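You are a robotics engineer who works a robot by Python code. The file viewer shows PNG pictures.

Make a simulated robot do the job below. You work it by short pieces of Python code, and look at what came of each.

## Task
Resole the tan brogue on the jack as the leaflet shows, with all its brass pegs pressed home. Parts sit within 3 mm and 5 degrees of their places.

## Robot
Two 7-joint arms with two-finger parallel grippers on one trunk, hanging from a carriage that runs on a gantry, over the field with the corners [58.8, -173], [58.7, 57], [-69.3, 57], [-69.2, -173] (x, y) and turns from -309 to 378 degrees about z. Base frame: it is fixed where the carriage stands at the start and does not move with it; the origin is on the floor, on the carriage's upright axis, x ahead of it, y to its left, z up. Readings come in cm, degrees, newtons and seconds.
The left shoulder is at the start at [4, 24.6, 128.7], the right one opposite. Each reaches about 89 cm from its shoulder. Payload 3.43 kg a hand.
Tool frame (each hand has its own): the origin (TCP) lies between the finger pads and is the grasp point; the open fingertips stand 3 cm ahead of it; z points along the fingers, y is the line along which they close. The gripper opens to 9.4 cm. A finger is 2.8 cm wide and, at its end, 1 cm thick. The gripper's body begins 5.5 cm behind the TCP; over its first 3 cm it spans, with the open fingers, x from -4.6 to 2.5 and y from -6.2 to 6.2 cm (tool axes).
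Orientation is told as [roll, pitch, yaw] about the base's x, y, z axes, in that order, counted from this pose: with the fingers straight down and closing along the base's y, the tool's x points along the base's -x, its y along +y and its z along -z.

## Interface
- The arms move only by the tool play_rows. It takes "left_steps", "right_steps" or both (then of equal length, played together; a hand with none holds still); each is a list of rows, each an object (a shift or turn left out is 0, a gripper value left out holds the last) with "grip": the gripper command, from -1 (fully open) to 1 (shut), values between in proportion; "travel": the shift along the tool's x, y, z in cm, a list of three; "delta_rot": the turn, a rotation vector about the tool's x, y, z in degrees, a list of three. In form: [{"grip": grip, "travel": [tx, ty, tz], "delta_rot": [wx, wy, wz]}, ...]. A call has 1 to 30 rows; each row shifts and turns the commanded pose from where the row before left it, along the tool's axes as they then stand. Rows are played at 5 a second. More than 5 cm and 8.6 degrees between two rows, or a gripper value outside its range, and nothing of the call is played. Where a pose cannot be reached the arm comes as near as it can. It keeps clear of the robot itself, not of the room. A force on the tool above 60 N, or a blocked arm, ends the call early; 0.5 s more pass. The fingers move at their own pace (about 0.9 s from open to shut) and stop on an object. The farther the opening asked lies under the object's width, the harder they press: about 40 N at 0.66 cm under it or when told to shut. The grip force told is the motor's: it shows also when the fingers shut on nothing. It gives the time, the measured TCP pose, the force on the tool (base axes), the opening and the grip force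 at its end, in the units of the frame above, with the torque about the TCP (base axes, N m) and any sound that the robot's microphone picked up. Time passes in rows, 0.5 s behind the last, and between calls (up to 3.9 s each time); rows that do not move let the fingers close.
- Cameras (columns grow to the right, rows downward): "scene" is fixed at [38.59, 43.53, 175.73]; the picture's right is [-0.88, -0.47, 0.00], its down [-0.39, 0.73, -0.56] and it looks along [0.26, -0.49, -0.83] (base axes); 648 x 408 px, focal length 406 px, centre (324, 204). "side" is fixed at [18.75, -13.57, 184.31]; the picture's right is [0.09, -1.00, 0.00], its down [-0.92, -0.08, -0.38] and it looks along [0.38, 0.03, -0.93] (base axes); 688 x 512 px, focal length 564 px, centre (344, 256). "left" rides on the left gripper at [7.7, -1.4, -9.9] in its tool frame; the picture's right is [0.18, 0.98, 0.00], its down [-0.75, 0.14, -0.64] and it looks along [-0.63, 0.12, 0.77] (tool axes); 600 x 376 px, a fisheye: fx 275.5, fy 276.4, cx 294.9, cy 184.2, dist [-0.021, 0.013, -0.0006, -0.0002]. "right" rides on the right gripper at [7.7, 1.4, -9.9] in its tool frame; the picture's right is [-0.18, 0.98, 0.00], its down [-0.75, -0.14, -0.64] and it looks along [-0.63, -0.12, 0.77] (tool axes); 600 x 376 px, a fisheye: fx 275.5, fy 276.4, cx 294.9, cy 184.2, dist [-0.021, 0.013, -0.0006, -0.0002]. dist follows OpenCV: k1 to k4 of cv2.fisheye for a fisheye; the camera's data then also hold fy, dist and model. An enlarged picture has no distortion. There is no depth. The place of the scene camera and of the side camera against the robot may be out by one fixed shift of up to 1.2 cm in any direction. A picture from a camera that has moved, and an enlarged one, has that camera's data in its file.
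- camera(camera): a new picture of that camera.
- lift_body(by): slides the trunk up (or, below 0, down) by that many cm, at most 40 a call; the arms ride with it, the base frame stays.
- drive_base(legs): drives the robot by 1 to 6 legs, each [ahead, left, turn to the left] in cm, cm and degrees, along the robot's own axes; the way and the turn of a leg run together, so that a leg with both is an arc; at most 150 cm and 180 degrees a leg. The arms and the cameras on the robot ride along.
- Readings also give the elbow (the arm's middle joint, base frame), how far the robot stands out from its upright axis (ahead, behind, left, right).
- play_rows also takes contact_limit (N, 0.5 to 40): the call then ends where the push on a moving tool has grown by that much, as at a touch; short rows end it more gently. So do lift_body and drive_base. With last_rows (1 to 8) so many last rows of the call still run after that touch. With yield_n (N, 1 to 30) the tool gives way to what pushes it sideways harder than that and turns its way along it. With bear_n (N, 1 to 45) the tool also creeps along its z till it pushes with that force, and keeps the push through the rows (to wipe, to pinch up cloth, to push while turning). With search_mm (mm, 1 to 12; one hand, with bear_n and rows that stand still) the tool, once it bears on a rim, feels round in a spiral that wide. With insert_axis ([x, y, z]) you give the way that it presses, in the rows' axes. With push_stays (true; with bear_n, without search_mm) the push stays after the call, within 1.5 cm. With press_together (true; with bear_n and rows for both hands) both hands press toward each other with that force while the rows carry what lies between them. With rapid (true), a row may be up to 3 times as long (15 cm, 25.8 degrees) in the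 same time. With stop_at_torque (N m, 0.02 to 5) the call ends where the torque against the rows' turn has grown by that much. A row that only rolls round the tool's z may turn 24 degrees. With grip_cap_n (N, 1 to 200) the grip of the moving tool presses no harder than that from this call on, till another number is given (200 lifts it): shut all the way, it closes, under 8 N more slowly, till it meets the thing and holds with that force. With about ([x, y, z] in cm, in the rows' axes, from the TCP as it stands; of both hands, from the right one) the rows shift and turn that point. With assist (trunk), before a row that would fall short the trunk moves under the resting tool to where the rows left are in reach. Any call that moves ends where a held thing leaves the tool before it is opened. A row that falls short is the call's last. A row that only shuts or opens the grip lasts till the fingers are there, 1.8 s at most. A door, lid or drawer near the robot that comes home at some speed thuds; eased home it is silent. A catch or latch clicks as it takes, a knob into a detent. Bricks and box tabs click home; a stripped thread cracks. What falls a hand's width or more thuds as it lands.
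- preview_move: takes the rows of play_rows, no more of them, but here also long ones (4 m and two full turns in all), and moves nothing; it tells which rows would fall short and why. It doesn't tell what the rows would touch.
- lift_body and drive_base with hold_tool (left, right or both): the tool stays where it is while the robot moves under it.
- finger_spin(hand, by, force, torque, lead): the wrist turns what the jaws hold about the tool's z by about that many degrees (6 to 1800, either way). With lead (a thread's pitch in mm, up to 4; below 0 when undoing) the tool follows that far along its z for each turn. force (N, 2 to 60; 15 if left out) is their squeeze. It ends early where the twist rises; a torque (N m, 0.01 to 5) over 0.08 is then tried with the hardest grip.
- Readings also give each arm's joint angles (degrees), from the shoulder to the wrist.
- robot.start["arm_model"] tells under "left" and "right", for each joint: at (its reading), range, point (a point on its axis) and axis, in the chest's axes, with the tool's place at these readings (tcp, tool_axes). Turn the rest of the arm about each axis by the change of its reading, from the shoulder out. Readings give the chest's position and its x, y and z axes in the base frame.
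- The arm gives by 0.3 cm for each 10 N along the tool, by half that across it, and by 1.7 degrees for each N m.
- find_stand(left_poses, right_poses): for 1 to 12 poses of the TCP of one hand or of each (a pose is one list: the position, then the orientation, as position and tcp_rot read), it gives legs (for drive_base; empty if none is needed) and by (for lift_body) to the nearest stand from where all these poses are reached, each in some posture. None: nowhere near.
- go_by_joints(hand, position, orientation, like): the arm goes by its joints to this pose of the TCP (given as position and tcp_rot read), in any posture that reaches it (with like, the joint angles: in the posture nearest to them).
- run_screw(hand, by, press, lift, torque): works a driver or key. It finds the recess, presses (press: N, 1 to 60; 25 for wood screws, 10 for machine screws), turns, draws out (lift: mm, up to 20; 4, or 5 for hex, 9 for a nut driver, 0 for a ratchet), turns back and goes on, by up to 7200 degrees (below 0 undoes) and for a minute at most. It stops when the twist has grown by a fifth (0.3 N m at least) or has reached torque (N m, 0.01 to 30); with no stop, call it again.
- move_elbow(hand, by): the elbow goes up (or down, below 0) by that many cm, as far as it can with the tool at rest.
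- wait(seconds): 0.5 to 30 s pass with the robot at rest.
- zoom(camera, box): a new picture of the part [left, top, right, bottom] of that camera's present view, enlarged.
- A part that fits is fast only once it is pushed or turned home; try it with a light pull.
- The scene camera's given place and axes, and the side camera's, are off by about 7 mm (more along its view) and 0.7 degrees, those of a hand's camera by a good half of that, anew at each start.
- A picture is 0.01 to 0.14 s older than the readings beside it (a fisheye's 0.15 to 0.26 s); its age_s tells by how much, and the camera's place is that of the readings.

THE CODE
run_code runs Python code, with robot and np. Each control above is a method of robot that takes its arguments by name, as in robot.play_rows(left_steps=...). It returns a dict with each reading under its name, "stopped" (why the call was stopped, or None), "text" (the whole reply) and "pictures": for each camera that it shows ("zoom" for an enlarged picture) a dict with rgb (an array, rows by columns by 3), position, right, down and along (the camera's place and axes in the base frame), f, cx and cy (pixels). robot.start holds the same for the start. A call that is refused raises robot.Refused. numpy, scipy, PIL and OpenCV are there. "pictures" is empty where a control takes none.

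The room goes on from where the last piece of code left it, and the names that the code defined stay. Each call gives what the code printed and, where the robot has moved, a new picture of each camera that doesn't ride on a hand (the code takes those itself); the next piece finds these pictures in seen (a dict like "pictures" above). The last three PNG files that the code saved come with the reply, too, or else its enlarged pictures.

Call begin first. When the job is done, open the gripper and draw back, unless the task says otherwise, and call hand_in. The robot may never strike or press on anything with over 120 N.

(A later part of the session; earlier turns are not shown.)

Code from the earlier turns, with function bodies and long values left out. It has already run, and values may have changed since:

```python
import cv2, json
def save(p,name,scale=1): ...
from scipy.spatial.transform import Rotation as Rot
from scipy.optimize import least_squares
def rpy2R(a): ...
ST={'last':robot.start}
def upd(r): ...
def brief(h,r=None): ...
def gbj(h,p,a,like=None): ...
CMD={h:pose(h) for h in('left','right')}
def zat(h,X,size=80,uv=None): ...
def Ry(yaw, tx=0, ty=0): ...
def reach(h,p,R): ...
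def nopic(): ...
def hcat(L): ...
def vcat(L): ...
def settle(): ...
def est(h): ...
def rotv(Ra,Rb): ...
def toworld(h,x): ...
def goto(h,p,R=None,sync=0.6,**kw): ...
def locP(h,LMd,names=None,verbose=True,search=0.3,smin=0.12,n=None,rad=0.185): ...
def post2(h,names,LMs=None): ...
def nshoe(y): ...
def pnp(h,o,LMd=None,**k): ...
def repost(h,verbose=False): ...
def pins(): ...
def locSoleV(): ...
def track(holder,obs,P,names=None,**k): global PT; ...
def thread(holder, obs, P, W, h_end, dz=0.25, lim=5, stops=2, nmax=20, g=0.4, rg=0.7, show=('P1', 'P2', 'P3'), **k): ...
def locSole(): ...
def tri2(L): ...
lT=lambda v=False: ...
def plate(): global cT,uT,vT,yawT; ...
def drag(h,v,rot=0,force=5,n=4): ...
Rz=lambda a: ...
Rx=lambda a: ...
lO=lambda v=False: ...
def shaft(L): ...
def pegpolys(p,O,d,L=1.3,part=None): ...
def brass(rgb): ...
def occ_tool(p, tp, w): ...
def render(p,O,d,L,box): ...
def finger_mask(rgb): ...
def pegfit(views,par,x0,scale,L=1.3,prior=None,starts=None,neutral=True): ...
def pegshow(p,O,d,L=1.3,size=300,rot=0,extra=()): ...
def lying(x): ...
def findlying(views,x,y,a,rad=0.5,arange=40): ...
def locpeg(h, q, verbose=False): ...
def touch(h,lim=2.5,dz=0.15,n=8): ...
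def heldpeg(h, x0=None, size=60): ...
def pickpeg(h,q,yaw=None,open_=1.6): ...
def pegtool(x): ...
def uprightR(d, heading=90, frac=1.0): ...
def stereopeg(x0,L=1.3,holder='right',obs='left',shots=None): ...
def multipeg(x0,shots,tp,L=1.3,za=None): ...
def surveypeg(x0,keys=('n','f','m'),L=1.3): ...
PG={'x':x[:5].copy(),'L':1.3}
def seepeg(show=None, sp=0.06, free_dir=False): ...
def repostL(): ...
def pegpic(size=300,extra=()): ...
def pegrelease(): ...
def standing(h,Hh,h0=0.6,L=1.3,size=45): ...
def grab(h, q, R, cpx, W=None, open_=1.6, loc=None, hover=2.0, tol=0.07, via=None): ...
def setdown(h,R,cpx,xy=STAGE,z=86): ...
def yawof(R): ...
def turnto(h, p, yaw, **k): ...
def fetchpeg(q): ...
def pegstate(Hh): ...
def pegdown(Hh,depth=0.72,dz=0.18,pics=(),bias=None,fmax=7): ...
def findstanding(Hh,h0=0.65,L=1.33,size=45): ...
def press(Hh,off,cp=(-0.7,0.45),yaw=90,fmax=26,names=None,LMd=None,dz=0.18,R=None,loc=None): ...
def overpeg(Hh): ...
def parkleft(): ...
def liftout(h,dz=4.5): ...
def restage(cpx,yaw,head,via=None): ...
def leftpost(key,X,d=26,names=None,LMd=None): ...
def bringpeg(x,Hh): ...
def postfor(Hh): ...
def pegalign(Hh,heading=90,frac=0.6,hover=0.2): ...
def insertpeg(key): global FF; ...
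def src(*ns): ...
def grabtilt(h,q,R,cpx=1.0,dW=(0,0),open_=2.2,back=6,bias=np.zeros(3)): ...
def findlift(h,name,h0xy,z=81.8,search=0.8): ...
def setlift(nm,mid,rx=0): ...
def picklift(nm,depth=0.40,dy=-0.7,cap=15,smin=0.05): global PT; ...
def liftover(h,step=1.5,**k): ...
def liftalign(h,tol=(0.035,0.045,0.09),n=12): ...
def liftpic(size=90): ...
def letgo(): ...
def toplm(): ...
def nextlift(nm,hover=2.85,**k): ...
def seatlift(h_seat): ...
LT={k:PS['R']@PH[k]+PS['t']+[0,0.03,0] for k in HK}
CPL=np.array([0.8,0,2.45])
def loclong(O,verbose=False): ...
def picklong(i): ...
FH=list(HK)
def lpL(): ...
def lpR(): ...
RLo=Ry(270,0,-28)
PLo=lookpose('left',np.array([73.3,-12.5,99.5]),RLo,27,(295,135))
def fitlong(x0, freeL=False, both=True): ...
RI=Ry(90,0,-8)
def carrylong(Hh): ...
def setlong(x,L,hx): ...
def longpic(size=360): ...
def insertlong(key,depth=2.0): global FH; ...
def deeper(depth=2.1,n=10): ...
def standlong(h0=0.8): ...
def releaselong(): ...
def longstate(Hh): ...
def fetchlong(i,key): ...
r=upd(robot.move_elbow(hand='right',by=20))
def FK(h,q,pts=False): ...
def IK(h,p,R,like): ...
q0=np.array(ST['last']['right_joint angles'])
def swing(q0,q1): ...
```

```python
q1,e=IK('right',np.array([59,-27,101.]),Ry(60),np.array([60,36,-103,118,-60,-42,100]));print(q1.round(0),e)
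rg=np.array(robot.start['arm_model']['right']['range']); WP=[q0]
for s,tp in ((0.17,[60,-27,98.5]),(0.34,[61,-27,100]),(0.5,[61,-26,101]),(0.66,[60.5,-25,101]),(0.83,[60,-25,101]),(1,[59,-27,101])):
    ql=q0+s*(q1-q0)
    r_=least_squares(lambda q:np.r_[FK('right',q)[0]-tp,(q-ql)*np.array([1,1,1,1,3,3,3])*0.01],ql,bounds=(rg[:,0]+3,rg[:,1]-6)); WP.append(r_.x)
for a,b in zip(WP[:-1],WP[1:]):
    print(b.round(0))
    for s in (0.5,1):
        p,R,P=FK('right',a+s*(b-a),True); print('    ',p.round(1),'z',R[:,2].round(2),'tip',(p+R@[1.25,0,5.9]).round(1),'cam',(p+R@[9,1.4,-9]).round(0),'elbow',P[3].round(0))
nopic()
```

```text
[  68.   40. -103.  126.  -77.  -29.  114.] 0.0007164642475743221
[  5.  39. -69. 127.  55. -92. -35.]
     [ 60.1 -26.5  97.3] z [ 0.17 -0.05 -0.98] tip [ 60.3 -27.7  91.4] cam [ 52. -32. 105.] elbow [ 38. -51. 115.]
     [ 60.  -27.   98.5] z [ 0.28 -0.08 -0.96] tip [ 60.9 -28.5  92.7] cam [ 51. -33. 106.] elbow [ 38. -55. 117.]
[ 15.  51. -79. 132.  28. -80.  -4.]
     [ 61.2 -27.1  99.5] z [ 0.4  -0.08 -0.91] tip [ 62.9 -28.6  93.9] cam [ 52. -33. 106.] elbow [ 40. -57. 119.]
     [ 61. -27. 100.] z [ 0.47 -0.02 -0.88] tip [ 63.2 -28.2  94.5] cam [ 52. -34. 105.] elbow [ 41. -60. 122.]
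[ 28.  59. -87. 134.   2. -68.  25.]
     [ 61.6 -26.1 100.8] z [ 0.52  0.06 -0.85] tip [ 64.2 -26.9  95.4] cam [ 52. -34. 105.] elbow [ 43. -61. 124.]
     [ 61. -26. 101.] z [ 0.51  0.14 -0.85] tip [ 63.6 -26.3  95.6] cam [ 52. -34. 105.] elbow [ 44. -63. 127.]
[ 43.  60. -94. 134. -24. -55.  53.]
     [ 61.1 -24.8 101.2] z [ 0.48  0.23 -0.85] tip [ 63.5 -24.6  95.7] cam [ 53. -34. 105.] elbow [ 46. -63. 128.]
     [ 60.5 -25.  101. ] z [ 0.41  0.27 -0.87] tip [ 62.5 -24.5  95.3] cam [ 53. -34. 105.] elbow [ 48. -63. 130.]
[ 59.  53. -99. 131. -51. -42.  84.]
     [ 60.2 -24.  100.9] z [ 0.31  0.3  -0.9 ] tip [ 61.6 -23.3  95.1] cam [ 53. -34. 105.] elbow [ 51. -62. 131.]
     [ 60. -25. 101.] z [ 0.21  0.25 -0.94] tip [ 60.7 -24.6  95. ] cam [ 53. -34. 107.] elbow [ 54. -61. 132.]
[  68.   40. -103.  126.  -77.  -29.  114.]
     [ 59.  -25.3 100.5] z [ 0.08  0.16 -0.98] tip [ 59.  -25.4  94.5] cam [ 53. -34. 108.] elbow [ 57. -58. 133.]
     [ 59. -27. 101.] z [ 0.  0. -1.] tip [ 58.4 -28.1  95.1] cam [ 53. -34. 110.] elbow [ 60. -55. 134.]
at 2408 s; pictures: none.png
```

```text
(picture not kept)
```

```python
R00=rpy2R([0,0,0]); torpy=lambda R:Rot.from_matrix(R@R00.T).as_euler('xyz',degrees=True)
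for b in WP[1:]:
    p,R=FK('right',b); a=torpy(R); assert np.abs(rpy2R(a)-R).max()<1e-3
    r=gbj('right',p,a,like=b); qn=np.array(ST['last']['right_joint angles']); print('  planned',b.round(0),'elbow',ST['last']['right_elbow'])
    if r.get('stopped') or np.abs(qn-b).max()>20: print('differs'); break
settle(); save(zat('right',toworld('right',[1.1,0,4]),80),'a.png')
```

```text
[]
right pos [59.92, -27.02, 98.42] rot [-15.7, -6.2, 53.0] F [0.1, 0.2, -0.3] T [0.0, 0.01, 0.02] w 0.61 gf 9.2 q [7.1, 39.5, -71.3, 126.9, 58.8, -92.0, -36.2] stop None
  planned [  5.  39. -69. 127.  55. -92. -35.] elbow [39.31, -54.72, 116.99]
[]
right pos [60.99, -27.09, 100.01] rot [-25.2, -12.8, 62.2] F [0.2, -0.7, -0.4] T [0.01, -0.01, -0.02] w 0.61 gf 9.6 q [14.8, 51.5, -79.0, 132.2, 28.1, -79.5, -4.1] stop None
  planned [ 15.  51. -79. 132.  28. -80.  -4.] elbow [41.27, -60.22, 121.83]
[]
right pos [61.08, -26.2, 100.83] rot [-25.2, -20.6, 68.8] F [0.1, 0.0, 0.0] T [-0.01, -0.01, 0.01] w 0.61 gf 8.6 q [25.7, 58.8, -85.5, 134.2, 3.1, -67.0, 22.8] stop None
  planned [ 28.  59. -87. 134.   2. -68.  25.] elbow [43.76, -62.96, 126.37]
[]
right pos [60.57, -25.12, 100.9] rot [-16.8, -24.3, 69.3] F [0.4, -0.5, 0.0] T [0.02, -0.02, -0.01] w 0.61 gf 8.9 q [39.3, 59.7, -90.5, 133.6, -23.8, -55.5, 51.7] stop None
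  planned [ 43.  60. -94. 134. -24. -55.  53.] elbow [47.21, -63.26, 129.44]
[]
right pos [60.0, -25.09, 101.07] rot [-4.8, -18.8, 65.7] F [0.9, -0.2, 0.3] T [0.01, -0.04, 0.02] w 0.61 gf 9.5 q [55.3, 54.1, -95.5, 131.5, -52.3, -42.3, 83.0] stop None
  planned [ 59.  53. -99. 131. -51. -42.  84.] elbow [53.01, -61.22, 131.33]
[]
right pos [58.97, -27.14, 101.04] rot [0.2, 0.1, 59.8] F [0.8, -1.3, 0.5] T [-0.02, 0.01, 0.02] w 0.61 gf 9.3 q [72.0, 39.0, -107.0, 126.1, -74.6, -27.6, 115.5] stop None
  planned [  68.   40. -103.  126.  -77.  -29.  114.] elbow [61.43, -54.8, 134.82]
at 2416 s; pictures: scene, side, a.png
```

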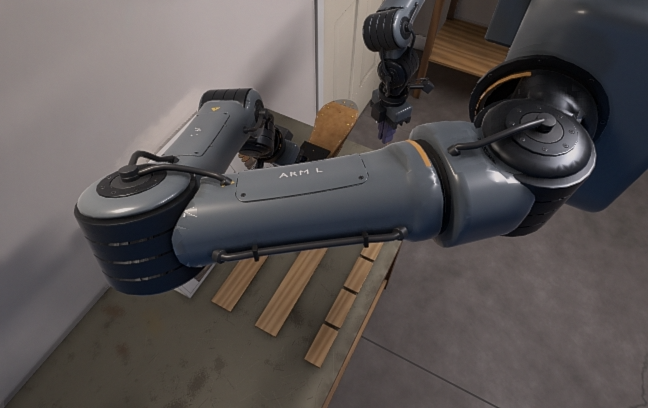

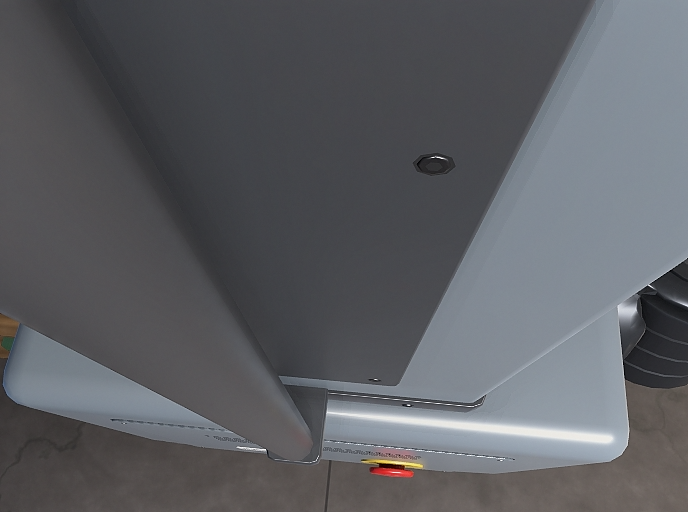

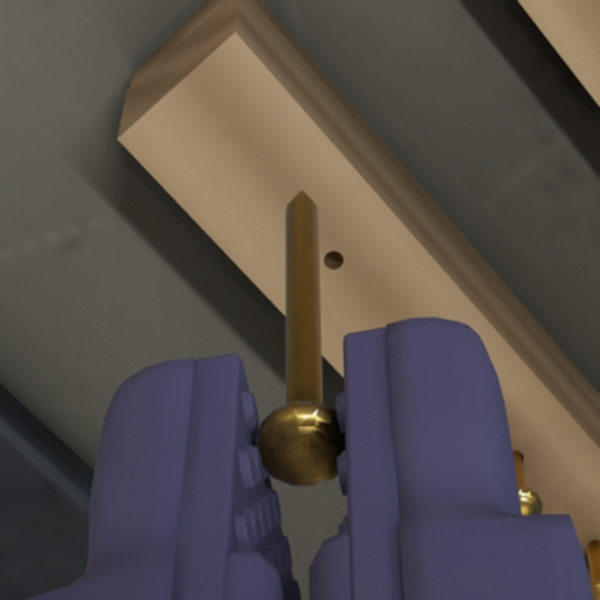

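```python
def overhole(Hh):
    goto('right',[61,-24,105],Ry(70,0,-8),step=2); goto('right',[66,-22,108],RI,step=2); goto('right',np.r_[Hh[:2],98.06+3.5+1.6]-RI@CPL,RI,step=1.5)
hx=np.array([0.89,0.02,2.43]); overhole(LT['H2n']); x,s,L,im=fitlong(np.array([hx[0],hx[2],82,0,0.])); setlong(x,L,hx); save(im,'a.png')
if s>0.3:
    dep,ims=insertlong('H2n',depth=1.8); print(dep); save(vcat(ims),'b.png')
```

```text
peg in tool [ 0.91  2.52 85.03  0.39  0.01] L 3.4 score 0.89 dir [-0.008  0.054 -0.998] marks 3 5
tip [1.2  0.03 5.9 ] turn [-2.6 -0.5 -0. ]
align 4 err [ 0.04   0.031 -0.062] [ 0.09 -0.13 -0.08] F [ 0.2  0.  -0.5]
down -0.24(-0.04,-0.03)F-0 -0.04(0.05,0.05)F0 0.22(0.06,0.05)F-0 0.43(0.06,0.04)F-0 0.63(-0.02,-0.02)F1 0.84(-0.06,0.06)F-0 1.12(-0.05,-0.03)F0 1.29(0.03,-0.08)F-0 1.33(-0.00,-0.07)F0
1.3324129235633961
at 2445 s; pictures: scene, side, a.png, b.png
```

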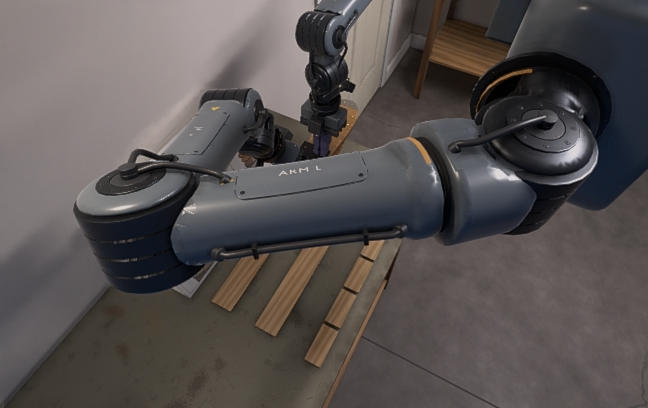

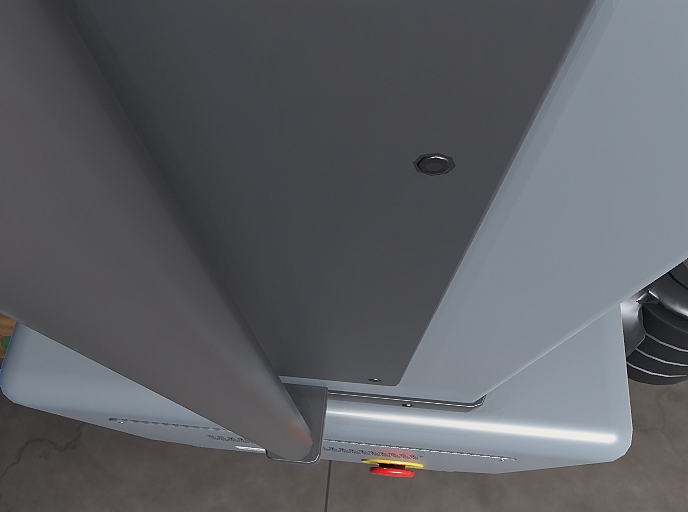

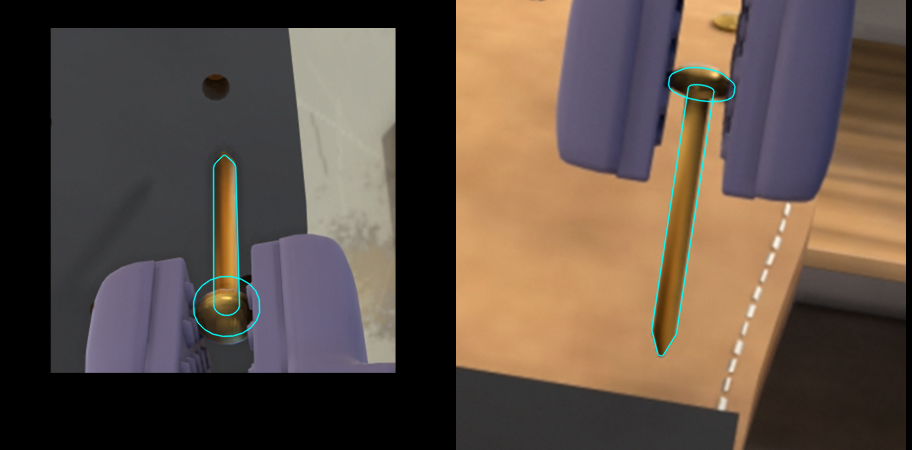

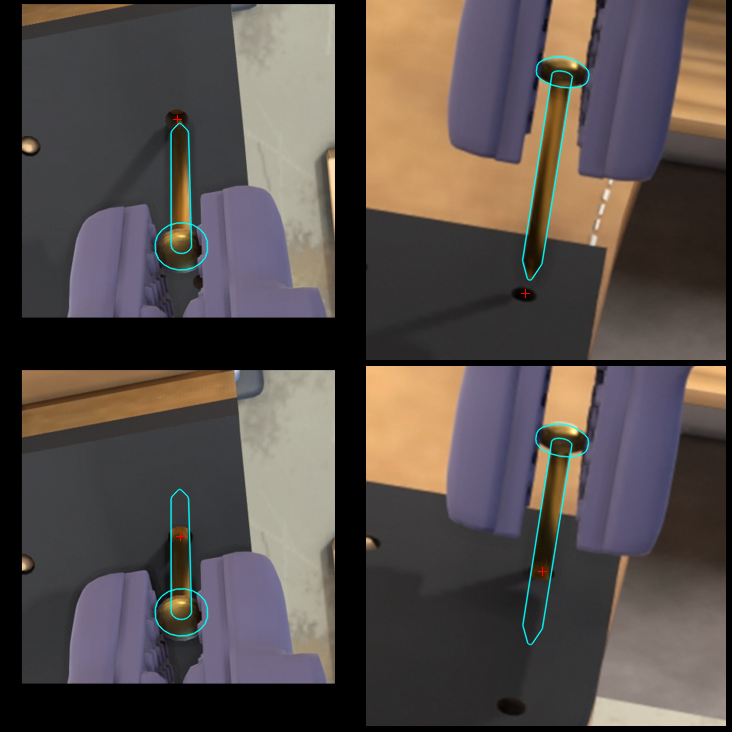

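```python
def finishlong():
    Hh=PG['H']; deeper(1.8,n=5); releaselong(); off,im=standlong(); 
    if np.abs(off[:2]).max()>0.3 or not 0.9<off[2]<2.4: print('odd'); return im
    r=press(Hh,off,loc=lpR,fmax=27); print(r); return hcat([im,cv2.resize(longstate(Hh),(366,300))])
save(finishlong(),'a.png')
```

```text
deeper 1.33(-0.00,-0.08)F0 1.35(-0.01,-0.09)F0 1.37(-0.03,-0.01)F-1 1.40(-0.03,-0.02)F0 1.40(0.03,-0.00)F1
right width 1.61 gf 0.1 F [0.1, 0.0, 0.0]
right width 4.04 gf 0.0 F [0.4, 0.5, -0.8]
head offset [0.07 0.11 2.1 ] score 0.86
right width 0.0 gf 17.2 F [-0.1, 0.2, -0.1]
  >> ['heard: snap']
press (height:N) 2.47:-1 2.34:3 2.19:4 2.08:5 1.86:3 1.79:5 1.77:6 1.65:10 1.55:15 1.28:12 1.13:11 0.90:11 0.68:11 0.58:10 0.46:11 0.19:10 0.10:14 0.10:16 0.08:21 0.06:23 0.07:31 xy [0.07 0.02] F [-4.4 -2.4 31.4] snap True
(True, np.float64(0.07144018856833156))
at 2504 s; pictures: scene, side, a.png
```

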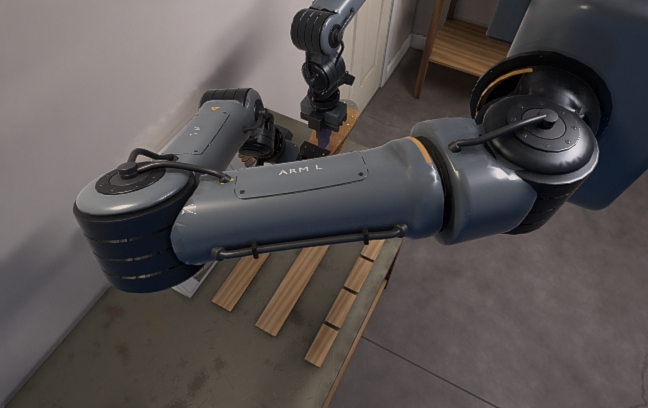

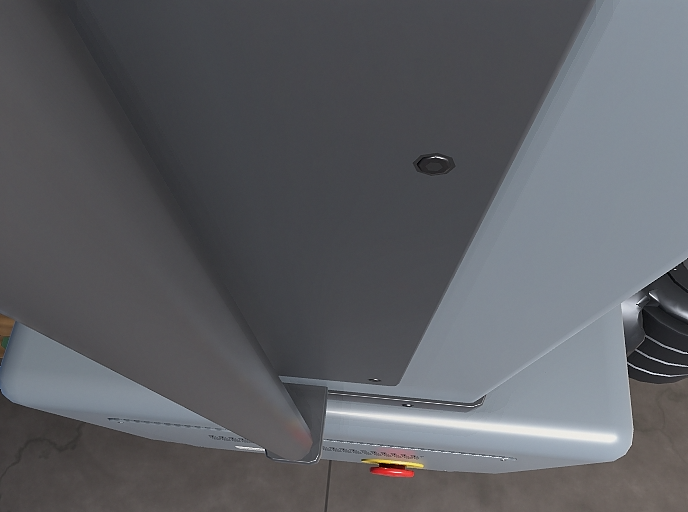

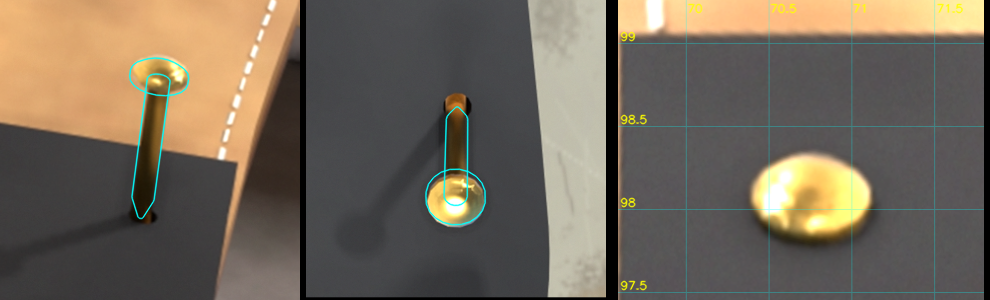

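```python
def fetchlong(i,key):
    y=-23.16+2.353*i
    goto('right',CMD['right'][0]+[0,0,3]); goto('right',[64,-22,108],RI); goto('right',[58.5,-23,102],Ry(75,0,-4)); goto('right',[58.5,y-1,92],Ry(45,0,-6)); goto('right',[59.5,y,90],Ry(5,0,-8))
    print('q',ST['last']['right_joint angles'],ST['last']['right_elbow'])
    hx,im0=picklong(i)
    if ST['last']['right_grip_width']<0.4: print('empty'); return None,im0
    goto('right',[59.3,y,90.8],Ry(8,0,-8),step=1.2); goto('right',[58.5,y-1,92.5],Ry(45,0,-6),step=1.5); goto('right',[59,-23,101],Ry(65,0,-6),step=2)
    print('q',ST['last']['right_joint angles'],ST['last']['right_elbow'])
    overhole(LT[key]); x,s,L,im=fitlong(np.array([hx[0],hx[2],82,0,0.])); setlong(x,L,hx-[0.1,0,0]); return s,im
s,im=fetchlong(2,'H1f'); save(im,'a.png')
```

```text
q [56.9, 23.4, -108.6, 106.0, -63.4, -45.4, 162.5] [61.2, -46.3, 126.09]
right width 1.5 gf 0.1 F [0.6, 0.3, 0.0]
align 2 err [-0.08  -0.034  0.065] [-0.03 -0.01 -0.05] F [-0.6 -0.8  0.5]
head in tool [ 0.88 -0.04  2.41]
right width 0.99 gf 0.1 F [0.6, 0.2, 0.7]
right width 0.61 gf 9.8 F [-0.7, -0.1, -0.2]
[-0.8 -0.5 -0.5] 0.62
q [76.7, 33.7, -113.2, 126.7, -65.3, -29.5, 112.8] [63.38, -52.2, 136.47]
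peg in tool [ 1.03  2.3  85.38  2.2   0.07] L 3.4 score 0.46 dir [-0.039  0.058 -0.998] marks 5 4
tip [1.3  0.21 5.68] turn [-0.8 -2.9  0. ]
at 2542 s; pictures: scene, side, a.png
```

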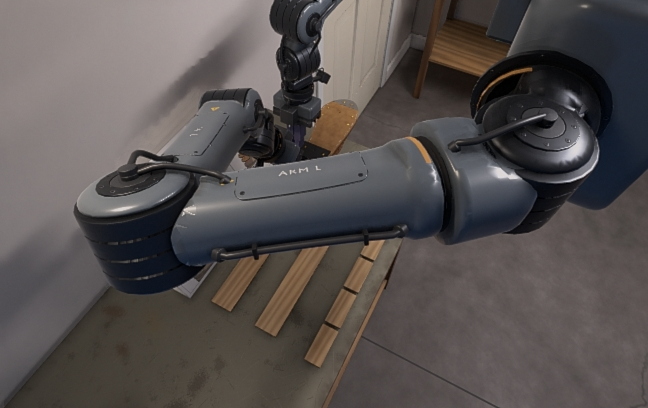

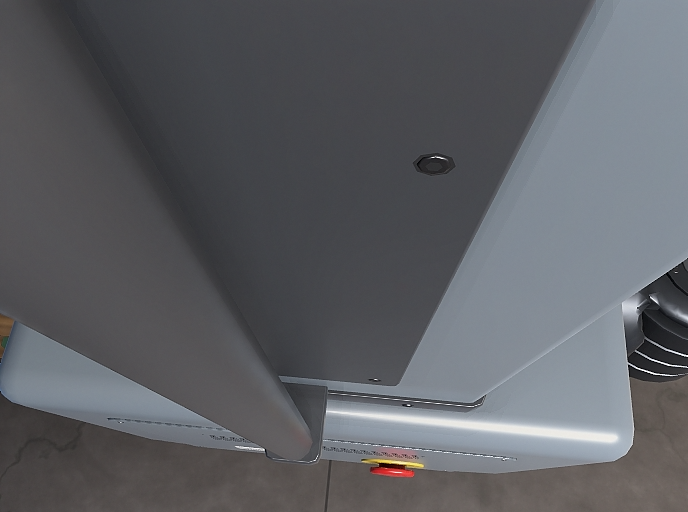

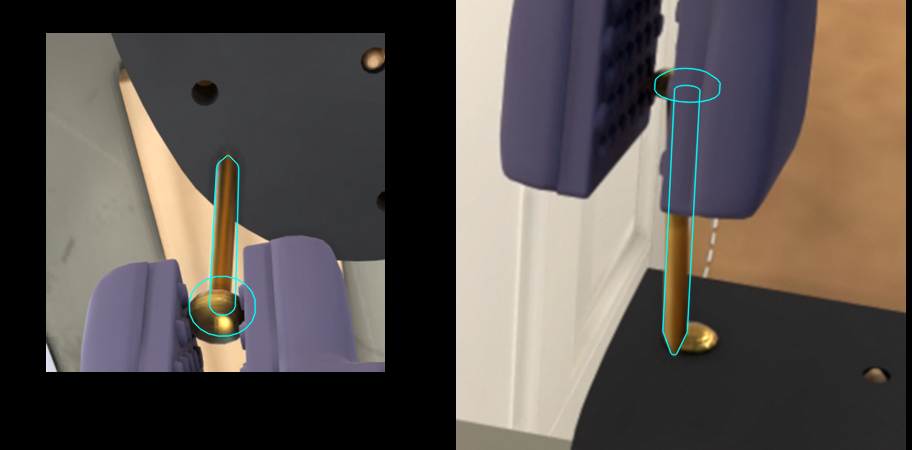

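```python
SV=np.array([72.3,-14.5,98.06])
def surveylong(hx):
    goto('right',np.r_[SV[:2],98.06+3.5+2.0]-RI@CPL,RI,step=1.5)
    x,s,L,im=fitlong(np.array([hx[0]-0.05,hx[2]+0.04,82,0,0.])); setlong(x,L,hx-[0.1,0,0]); return s,im
s,im=surveylong(np.array([0.88,-0.04,2.41])); save(im,'a.png')
```

```text
peg in tool [ 0.99  2.34 84.86  3.21  0.01] L 3.4 score 0.86 dir [-0.056  0.05  -0.997] marks 4 4
tip [1.29 0.2  5.72] turn [-0.7 -3.3  0. ]
at 2544 s; pictures: scene, side, a.png
```

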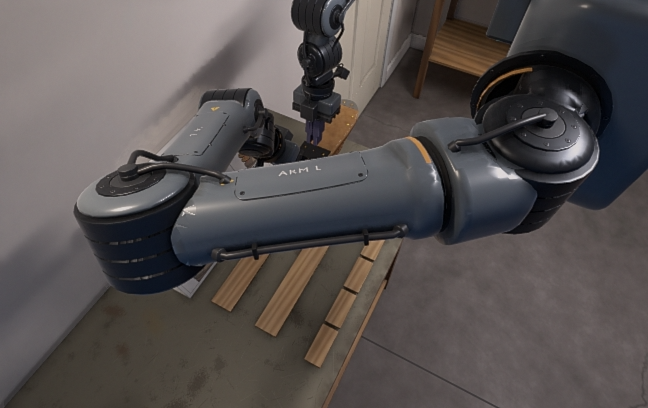

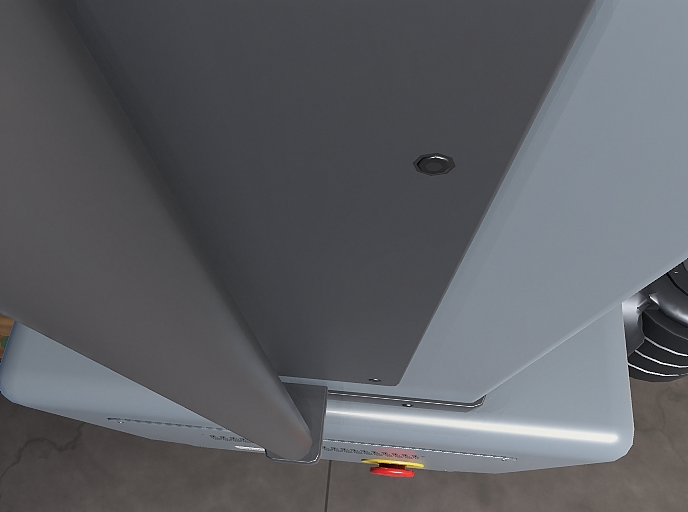

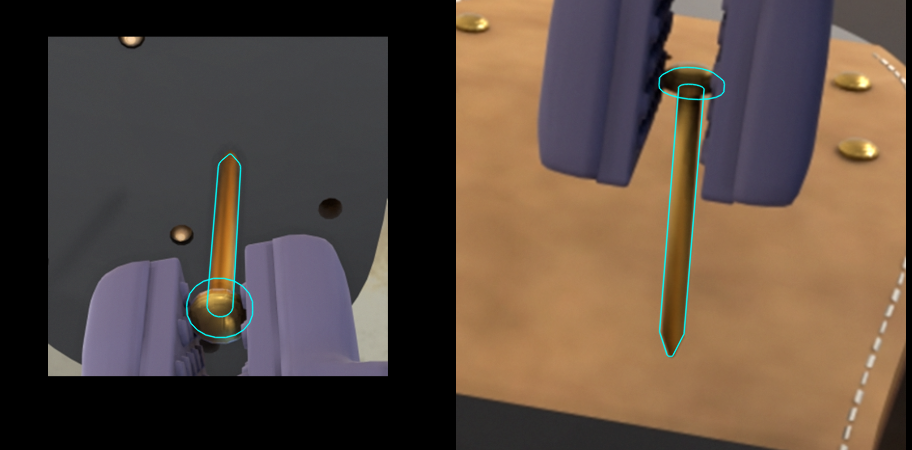

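```python
dep,ims=insertlong('H1f',depth=1.8); print(dep); save(vcat(ims),'a.png')
if dep>1.1: save(finishlong(),'b.png')
```

```text
align 1 err [-0.038 -0.023  0.049] [-0.12 -0.08  0.13] F [-0.6 -0.3  0. ]
down -0.13(0.04,0.02)F0 0.12(-0.04,-0.04)F0 0.34(0.03,0.07)F-1 0.56(-0.06,0.01)F0 0.77(-0.06,0.01)F-0 1.14(-0.06,0.02)F1 1.26(0.03,-0.07)F4 1.54(0.05,-0.07)F4 1.69(0.08,-0.08)F3 2.05(-0.01,0.10)F4
2.049992226897814
deeper 2.05(-0.01,0.10)F4 2.09(-0.04,0.03)F4
right width 1.63 gf 0.0 F [-0.5, -0.5, 0.5]
right width 4.05 gf 0.0 F [-0.8, -0.6, 0.3]
head offset [ 0.01 -0.04  1.5 ] score 0.63
right width 0.0 gf 20.0 F [-0.2, -0.8, 0.4]
  >> ['heard: snap']
press (height:N) 1.70:2 1.66:7 1.64:7 1.59:11 1.57:12 1.48:14 1.15:10 0.87:11 0.83:11 0.52:12 0.32:11 0.20:11 0.17:13 0.16:17 0.16:22 0.12:24 0.10:32 xy [0.02 0.06] F [-4.9 -2.8 31.9] snap True
(True, np.float64(0.1034592629810902))
at 2611 s; pictures: scene, side, a.png, b.png
```

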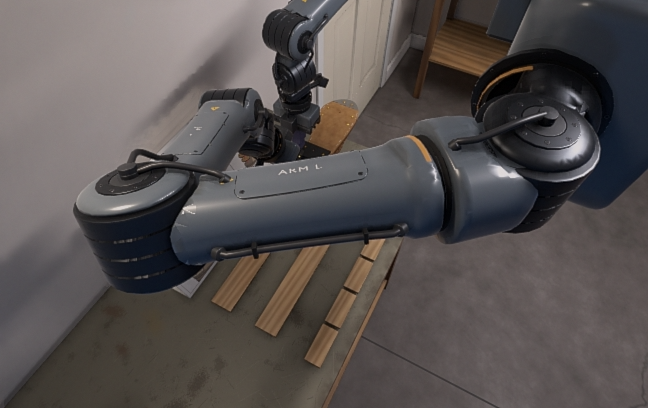

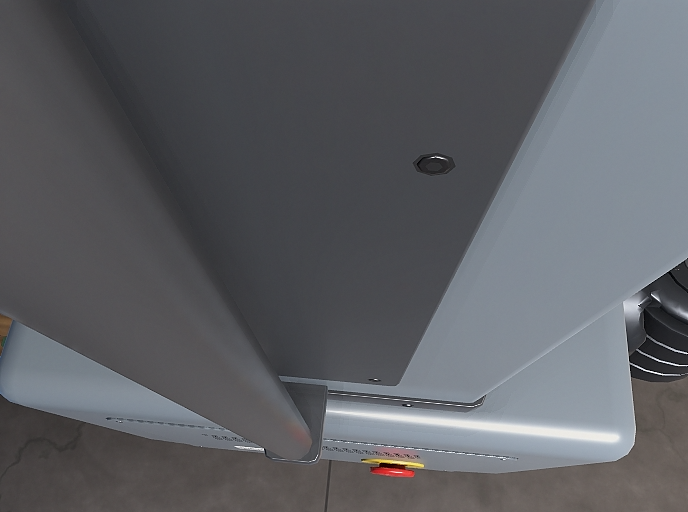

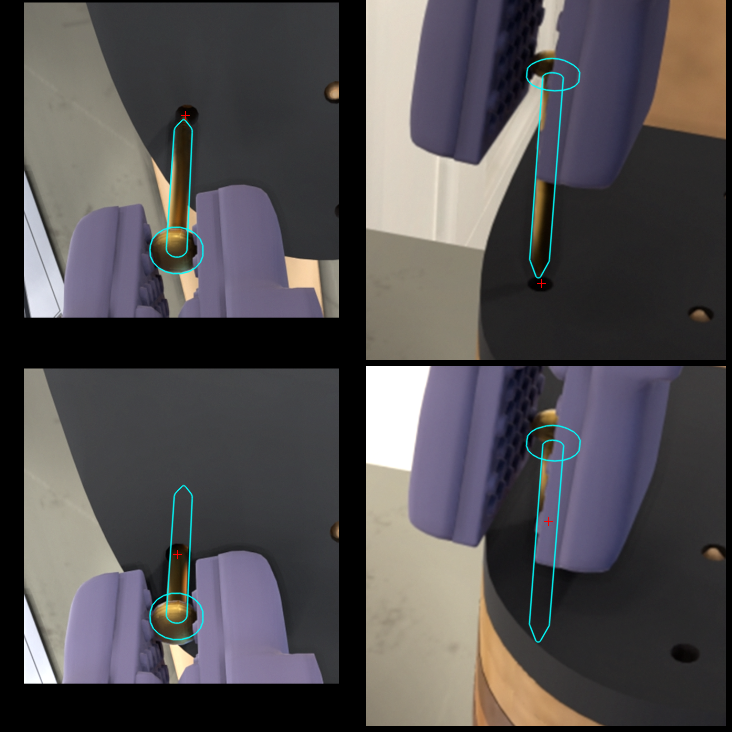

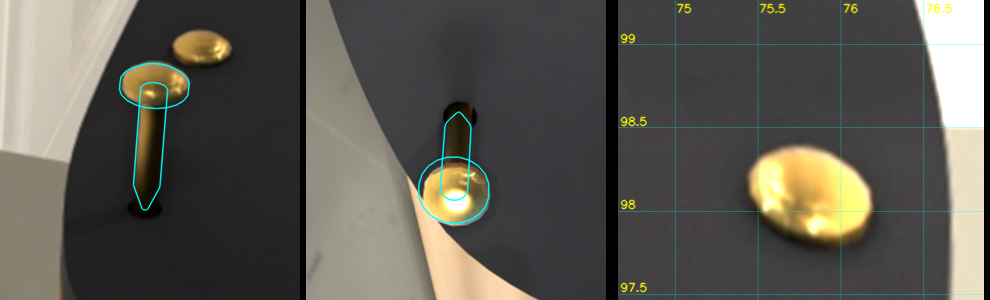

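```python
def fetchlong(i):
    y=-23.16+2.353*i
    goto('right',CMD['right'][0]+[0,-2,3]); goto('right',[64,-22,108],RI); goto('right',[58.5,-23,102],Ry(75,0,-4)); goto('right',[58.5,y-1,92],Ry(45,0,-6)); goto('right',[59.5,y,90],Ry(5,0,-8))
    print('q',ST['last']['right_joint angles'],ST['last']['right_elbow'])
    hx,im0=picklong(i)
    if ST['last']['right_grip_width']<0.4: print('empty'); return None,im0
    goto('right',[59.3,y,90.8],Ry(8,0,-8),step=1.2); goto('right',[58.5,y-1,92.5],Ry(45,0,-6),step=1.5); goto('right',[59,-23,101],Ry(65,0,-6),step=2)
    print('q',ST['last']['right_joint angles'],ST['last']['right_elbow'])
    overhole(SV); return surveylong(hx)
s,im=fetchlong(3); save(im,'a.png')
```

```text
q [55.8, 19.5, -107.3, 103.4, -65.8, -45.6, 164.6] [61.28, -44.33, 125.22]
right width 1.5 gf 0.0 F [0.1, -0.2, 0.0]
align 5 err [-0.023 -0.002  0.033] [ 0.05 -0.05 -0.07] F [-0.1 -0.2  0.2]
head in tool [ 0.83 -0.    2.45]
right width 1.0 gf 0.1 F [-1.2, -0.2, 0.5]
right width 0.64 gf 8.7 F [0.3, -0.5, -0.5]
[-0.1  0.3  0.8] 0.64
q [72.0, 35.8, -107.9, 126.4, -68.7, -30.6, 110.7] [62.31, -53.02, 134.65]
peg in tool [ 0.92  2.43 84.03 -0.62  0.03] L 3.4 score 0.84 dir [ 0.013  0.035 -0.999] marks 4 3
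tip [ 1.27 -0.    5.81] turn [-0.   0.3  0. ]
at 2651 s; pictures: scene, side, a.png
```

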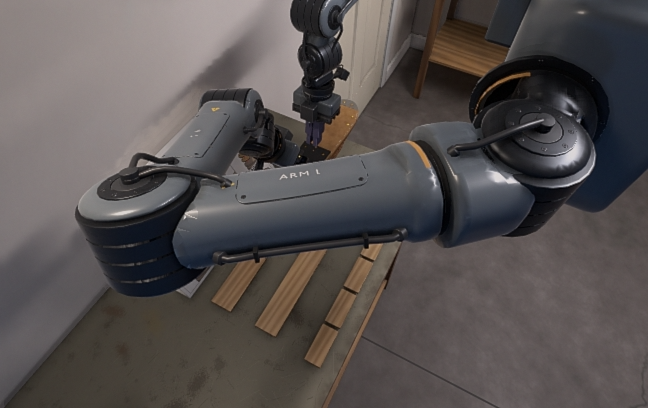

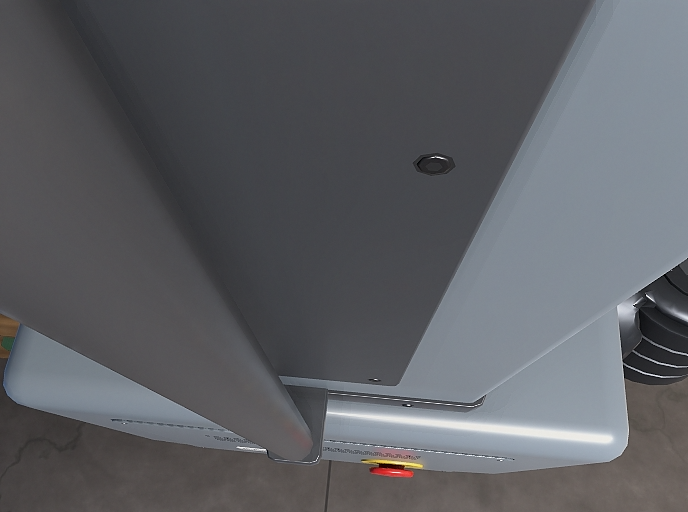

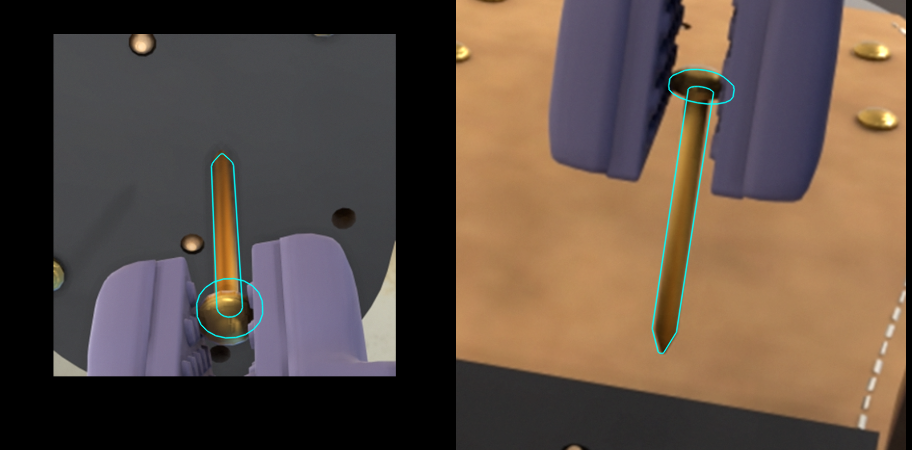

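```python
dep,ims=insertlong('H1n',depth=1.7); print(dep); save(vcat(ims),'a.png')
if dep>1.1: save(finishlong(),'b.png')
```

```text
align 8 err [0.012 0.043 0.062] [-0.13 -0.06  0.02] F [ 0.   0.6 -0.1]
down -0.12(-0.01,-0.04)F-0 0.08(0.06,-0.01)F1 0.26(-0.08,0.02)F1 0.52(-0.06,0.05)F-0 0.61(0.07,-0.00)F0 0.97(0.03,0.07)F-1 1.19(0.06,-0.05)F3 1.26(0.08,-0.09)F4 1.76(0.01,-0.01)F4
1.7559661779113043
deeper 1.76(0.01,-0.01)F4
right width 1.65 gf 0.1 F [1.0, -0.1, 0.0]
right width 4.02 gf 0.0 F [-0.2, 0.1, 0.5]
head offset [ 0.03 -0.09  1.8 ] score 0.81
right width 0.0 gf 18.4 F [-0.8, 0.4, 0.3]
  >> ['heard: snap']
press (height:N) 2.09:0 1.94:-1 1.71:5 1.78:5 1.70:7 1.65:10 1.55:12 1.49:14 1.27:12 1.08:10 0.82:12 0.53:11 0.47:11 0.29:11 0.11:12 0.09:18 0.08:19 0.06:25 0.06:27 xy [ 0.08 -0.02] F [-0.8 -1.4 27.2] snap True
(True, np.float64(0.05591538923947326))
at 2730 s; pictures: scene, side, a.png, b.png
```

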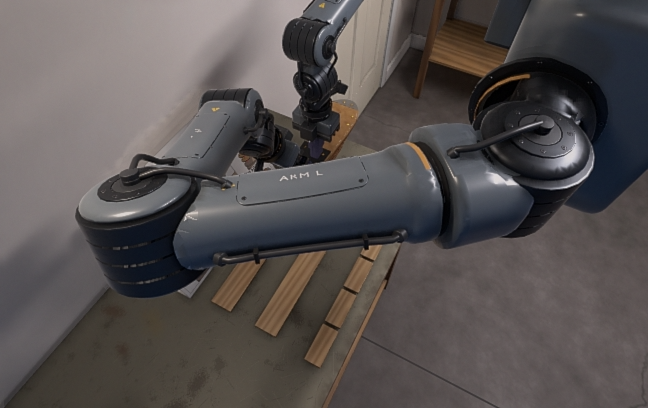

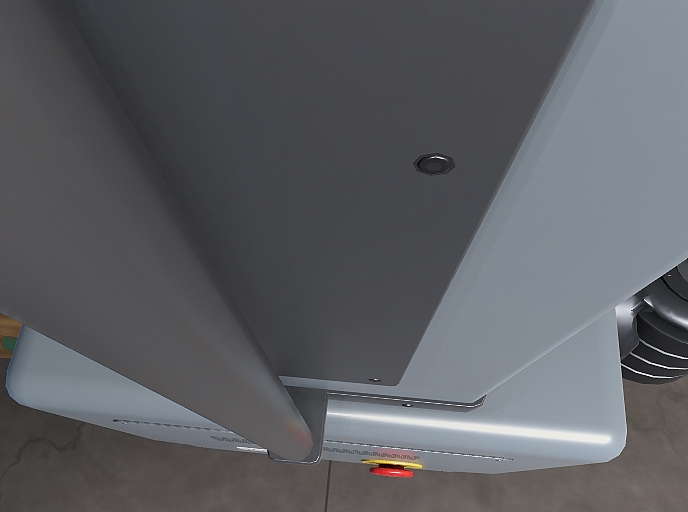

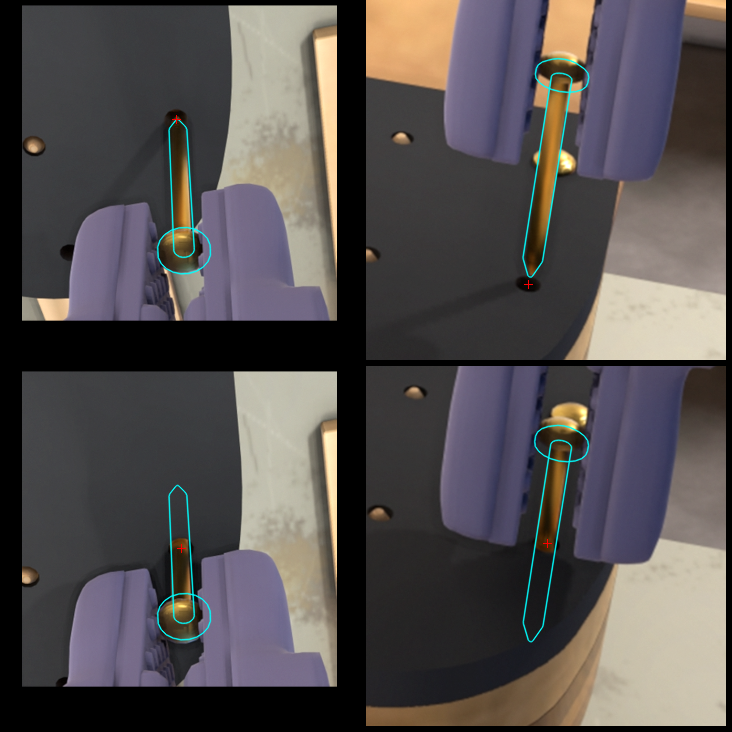

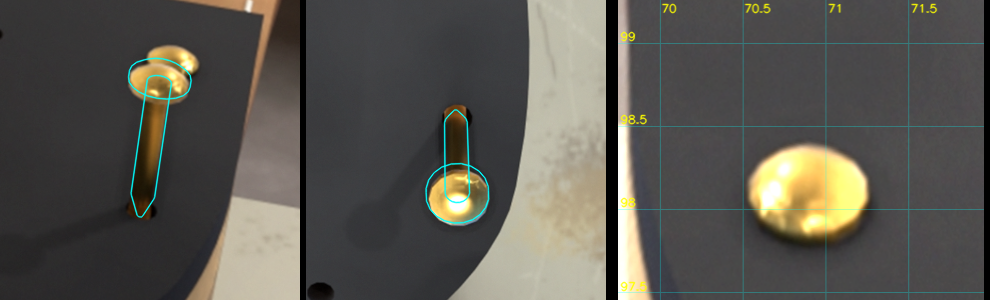

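```python
RL=Ry(9,0,-8)
def fetchlast(i=4):
    y=-23.16+2.353*i
    goto('right',CMD['right'][0]+[0,-2,3]); goto('right',[64,-22,108],RI); goto('right',[58.5,-23,102],Ry(75,0,-4)); goto('right',[58.5,y-2,92],Ry(45,0,-6)); goto('right',[59.5,y,90],Ry(12,0,-8))
    print('q',ST['last']['right_joint angles'],ST['last']['right_elbow'])
    hx,im0=picklong(i)
    if ST['last']['right_grip_width']<0.4: print('empty'); return None,im0
    goto('right',[59.3,y,90.8],Ry(15,0,-8),step=1.2); goto('right',[58.5,y-2,92.5],Ry(45,0,-6),step=1.5); goto('right',[59,-23,101],Ry(65,0,-6),step=2)
    print('q',ST['last']['right_joint angles'],ST['last']['right_elbow'])
    overhole(SV); return surveylong(hx)
s,im=fetchlast(); save(im,'a.png')
o=locP('right',LT,FH,smin=0.05); a1=est('right')[0].copy(); o=locP('right',LT,['P1','P2'],smin=0.05); print('P1,P2 only:',(est('right')[0]-a1).round(3))
```

```text
q [58.0, 15.1, -110.1, 100.9, -63.5, -43.2, 159.9] [62.58, -41.96, 126.4]
right width 1.5 gf 0.0 F [-0.1, 0.7, 1.3]
align 1 err [-0.008  0.002  0.057] [-0.15  0.17  0.39] F [-0.9 -0.2 -0.7]
head in tool [0.8  0.   2.43]
right width 1.0 gf 0.0 F [0.9, -0.4, -0.1]
right width 0.63 gf 9.1 F [1.1, -0.5, -0.5]
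[-0.1  0.9 -0.3] 0.63
q [77.8, 34.2, -115.2, 126.5, -62.8, -29.0, 111.5] [63.24, -52.44, 136.88]
peg in tool [ 0.82  2.38 82.11 -0.77  0.03] L 3.4 score 0.81 dir [ 0.019  0.002 -1.   ] marks 2 2
tip [ 1.29 -0.02  5.74] turn [1.2 0.5 0. ]
locP right ['H0', 'P2'] true-cmd [ 0.08   0.094 -0.02 ] maxerr 0.06
locP right ['P1', 'P2'] true-cmd [ 0.094  0.148 -0.15 ] maxerr 0.18
P1,P2 only: [ 0.014  0.054 -0.131]
at 2766 s; pictures: scene, side, a.png
```

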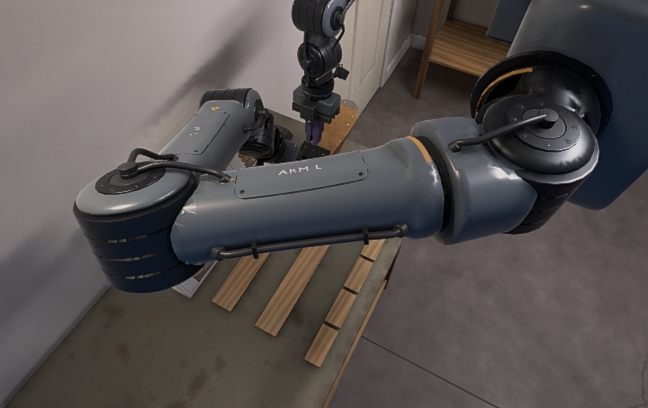

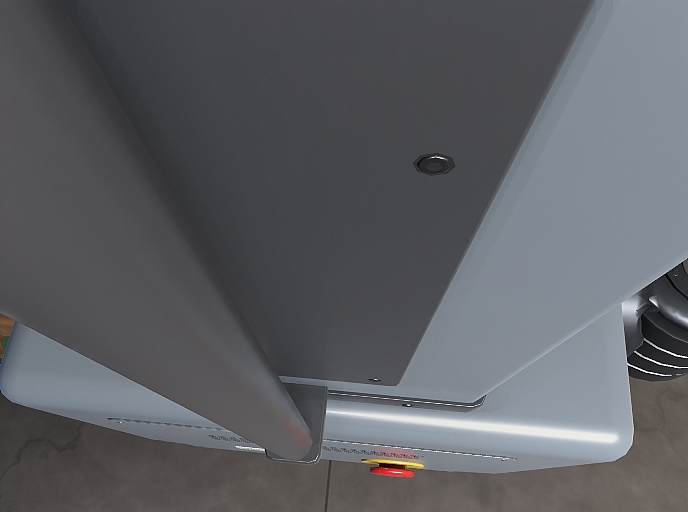

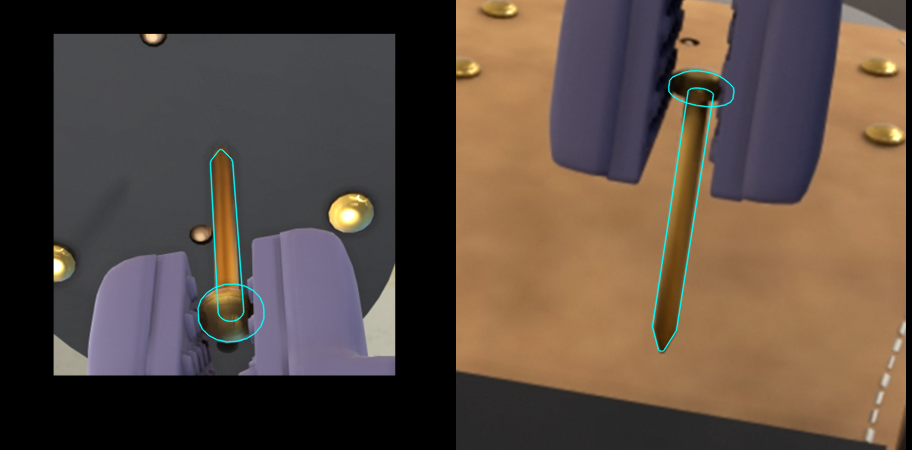

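```python
goto('left',PLo+[0,3.5,0.5],RLo); goto('right',np.r_[LT['H0'][:2],98.06+3.5+1.6]-RI@CPL,RI,step=1.5)
dep,ims=insertlong('H0',depth=1.7); print(dep); save(vcat(ims),'a.png')
if dep>1.1: save(finishlong(),'b.png')
```

```text
align 4 err [-0.042  0.027  0.006] [-0.07 -0.45  0.26] F [ 0.2  0.4 -0.4]
down -0.17(0.04,-0.03)F-0 0.15(0.04,-0.02)F1 0.26(-0.08,0.01)F0 0.57(0.05,-0.05)F-0 0.76(0.05,-0.06)F0 1.07(0.01,0.02)F2 1.21(0.03,-0.02)F3 1.47(0.03,-0.00)F4 1.78(0.06,-0.05)F3
locP nothing
1.780864058987703
deeper 1.78(0.06,-0.05)F3
right width 1.61 gf 0.0 F [0.5, -0.3, -0.7]
right width 4.02 gf 0.1 F [0.6, 0.0, 0.2]
locP nothing
head offset [ 0.06 -0.02  1.55] score 0.69
right width 0.0 gf 19.4 F [0.3, -0.7, 0.1]
  >> ['heard: snap']
press (height:N) 1.91:1 1.85:3 1.75:7 1.67:9 1.62:13 1.52:15 1.25:12 0.99:10 0.93:12 0.65:12 0.49:12 0.37:12 0.16:11 0.15:16 0.14:20 0.11:23 0.09:30 xy [0.05 0.17] F [-1.5 -2.2 29.6] snap True
(True, np.float64(0.09266266228131315))
at 2835 s; pictures: scene, side, a.png, b.png
```

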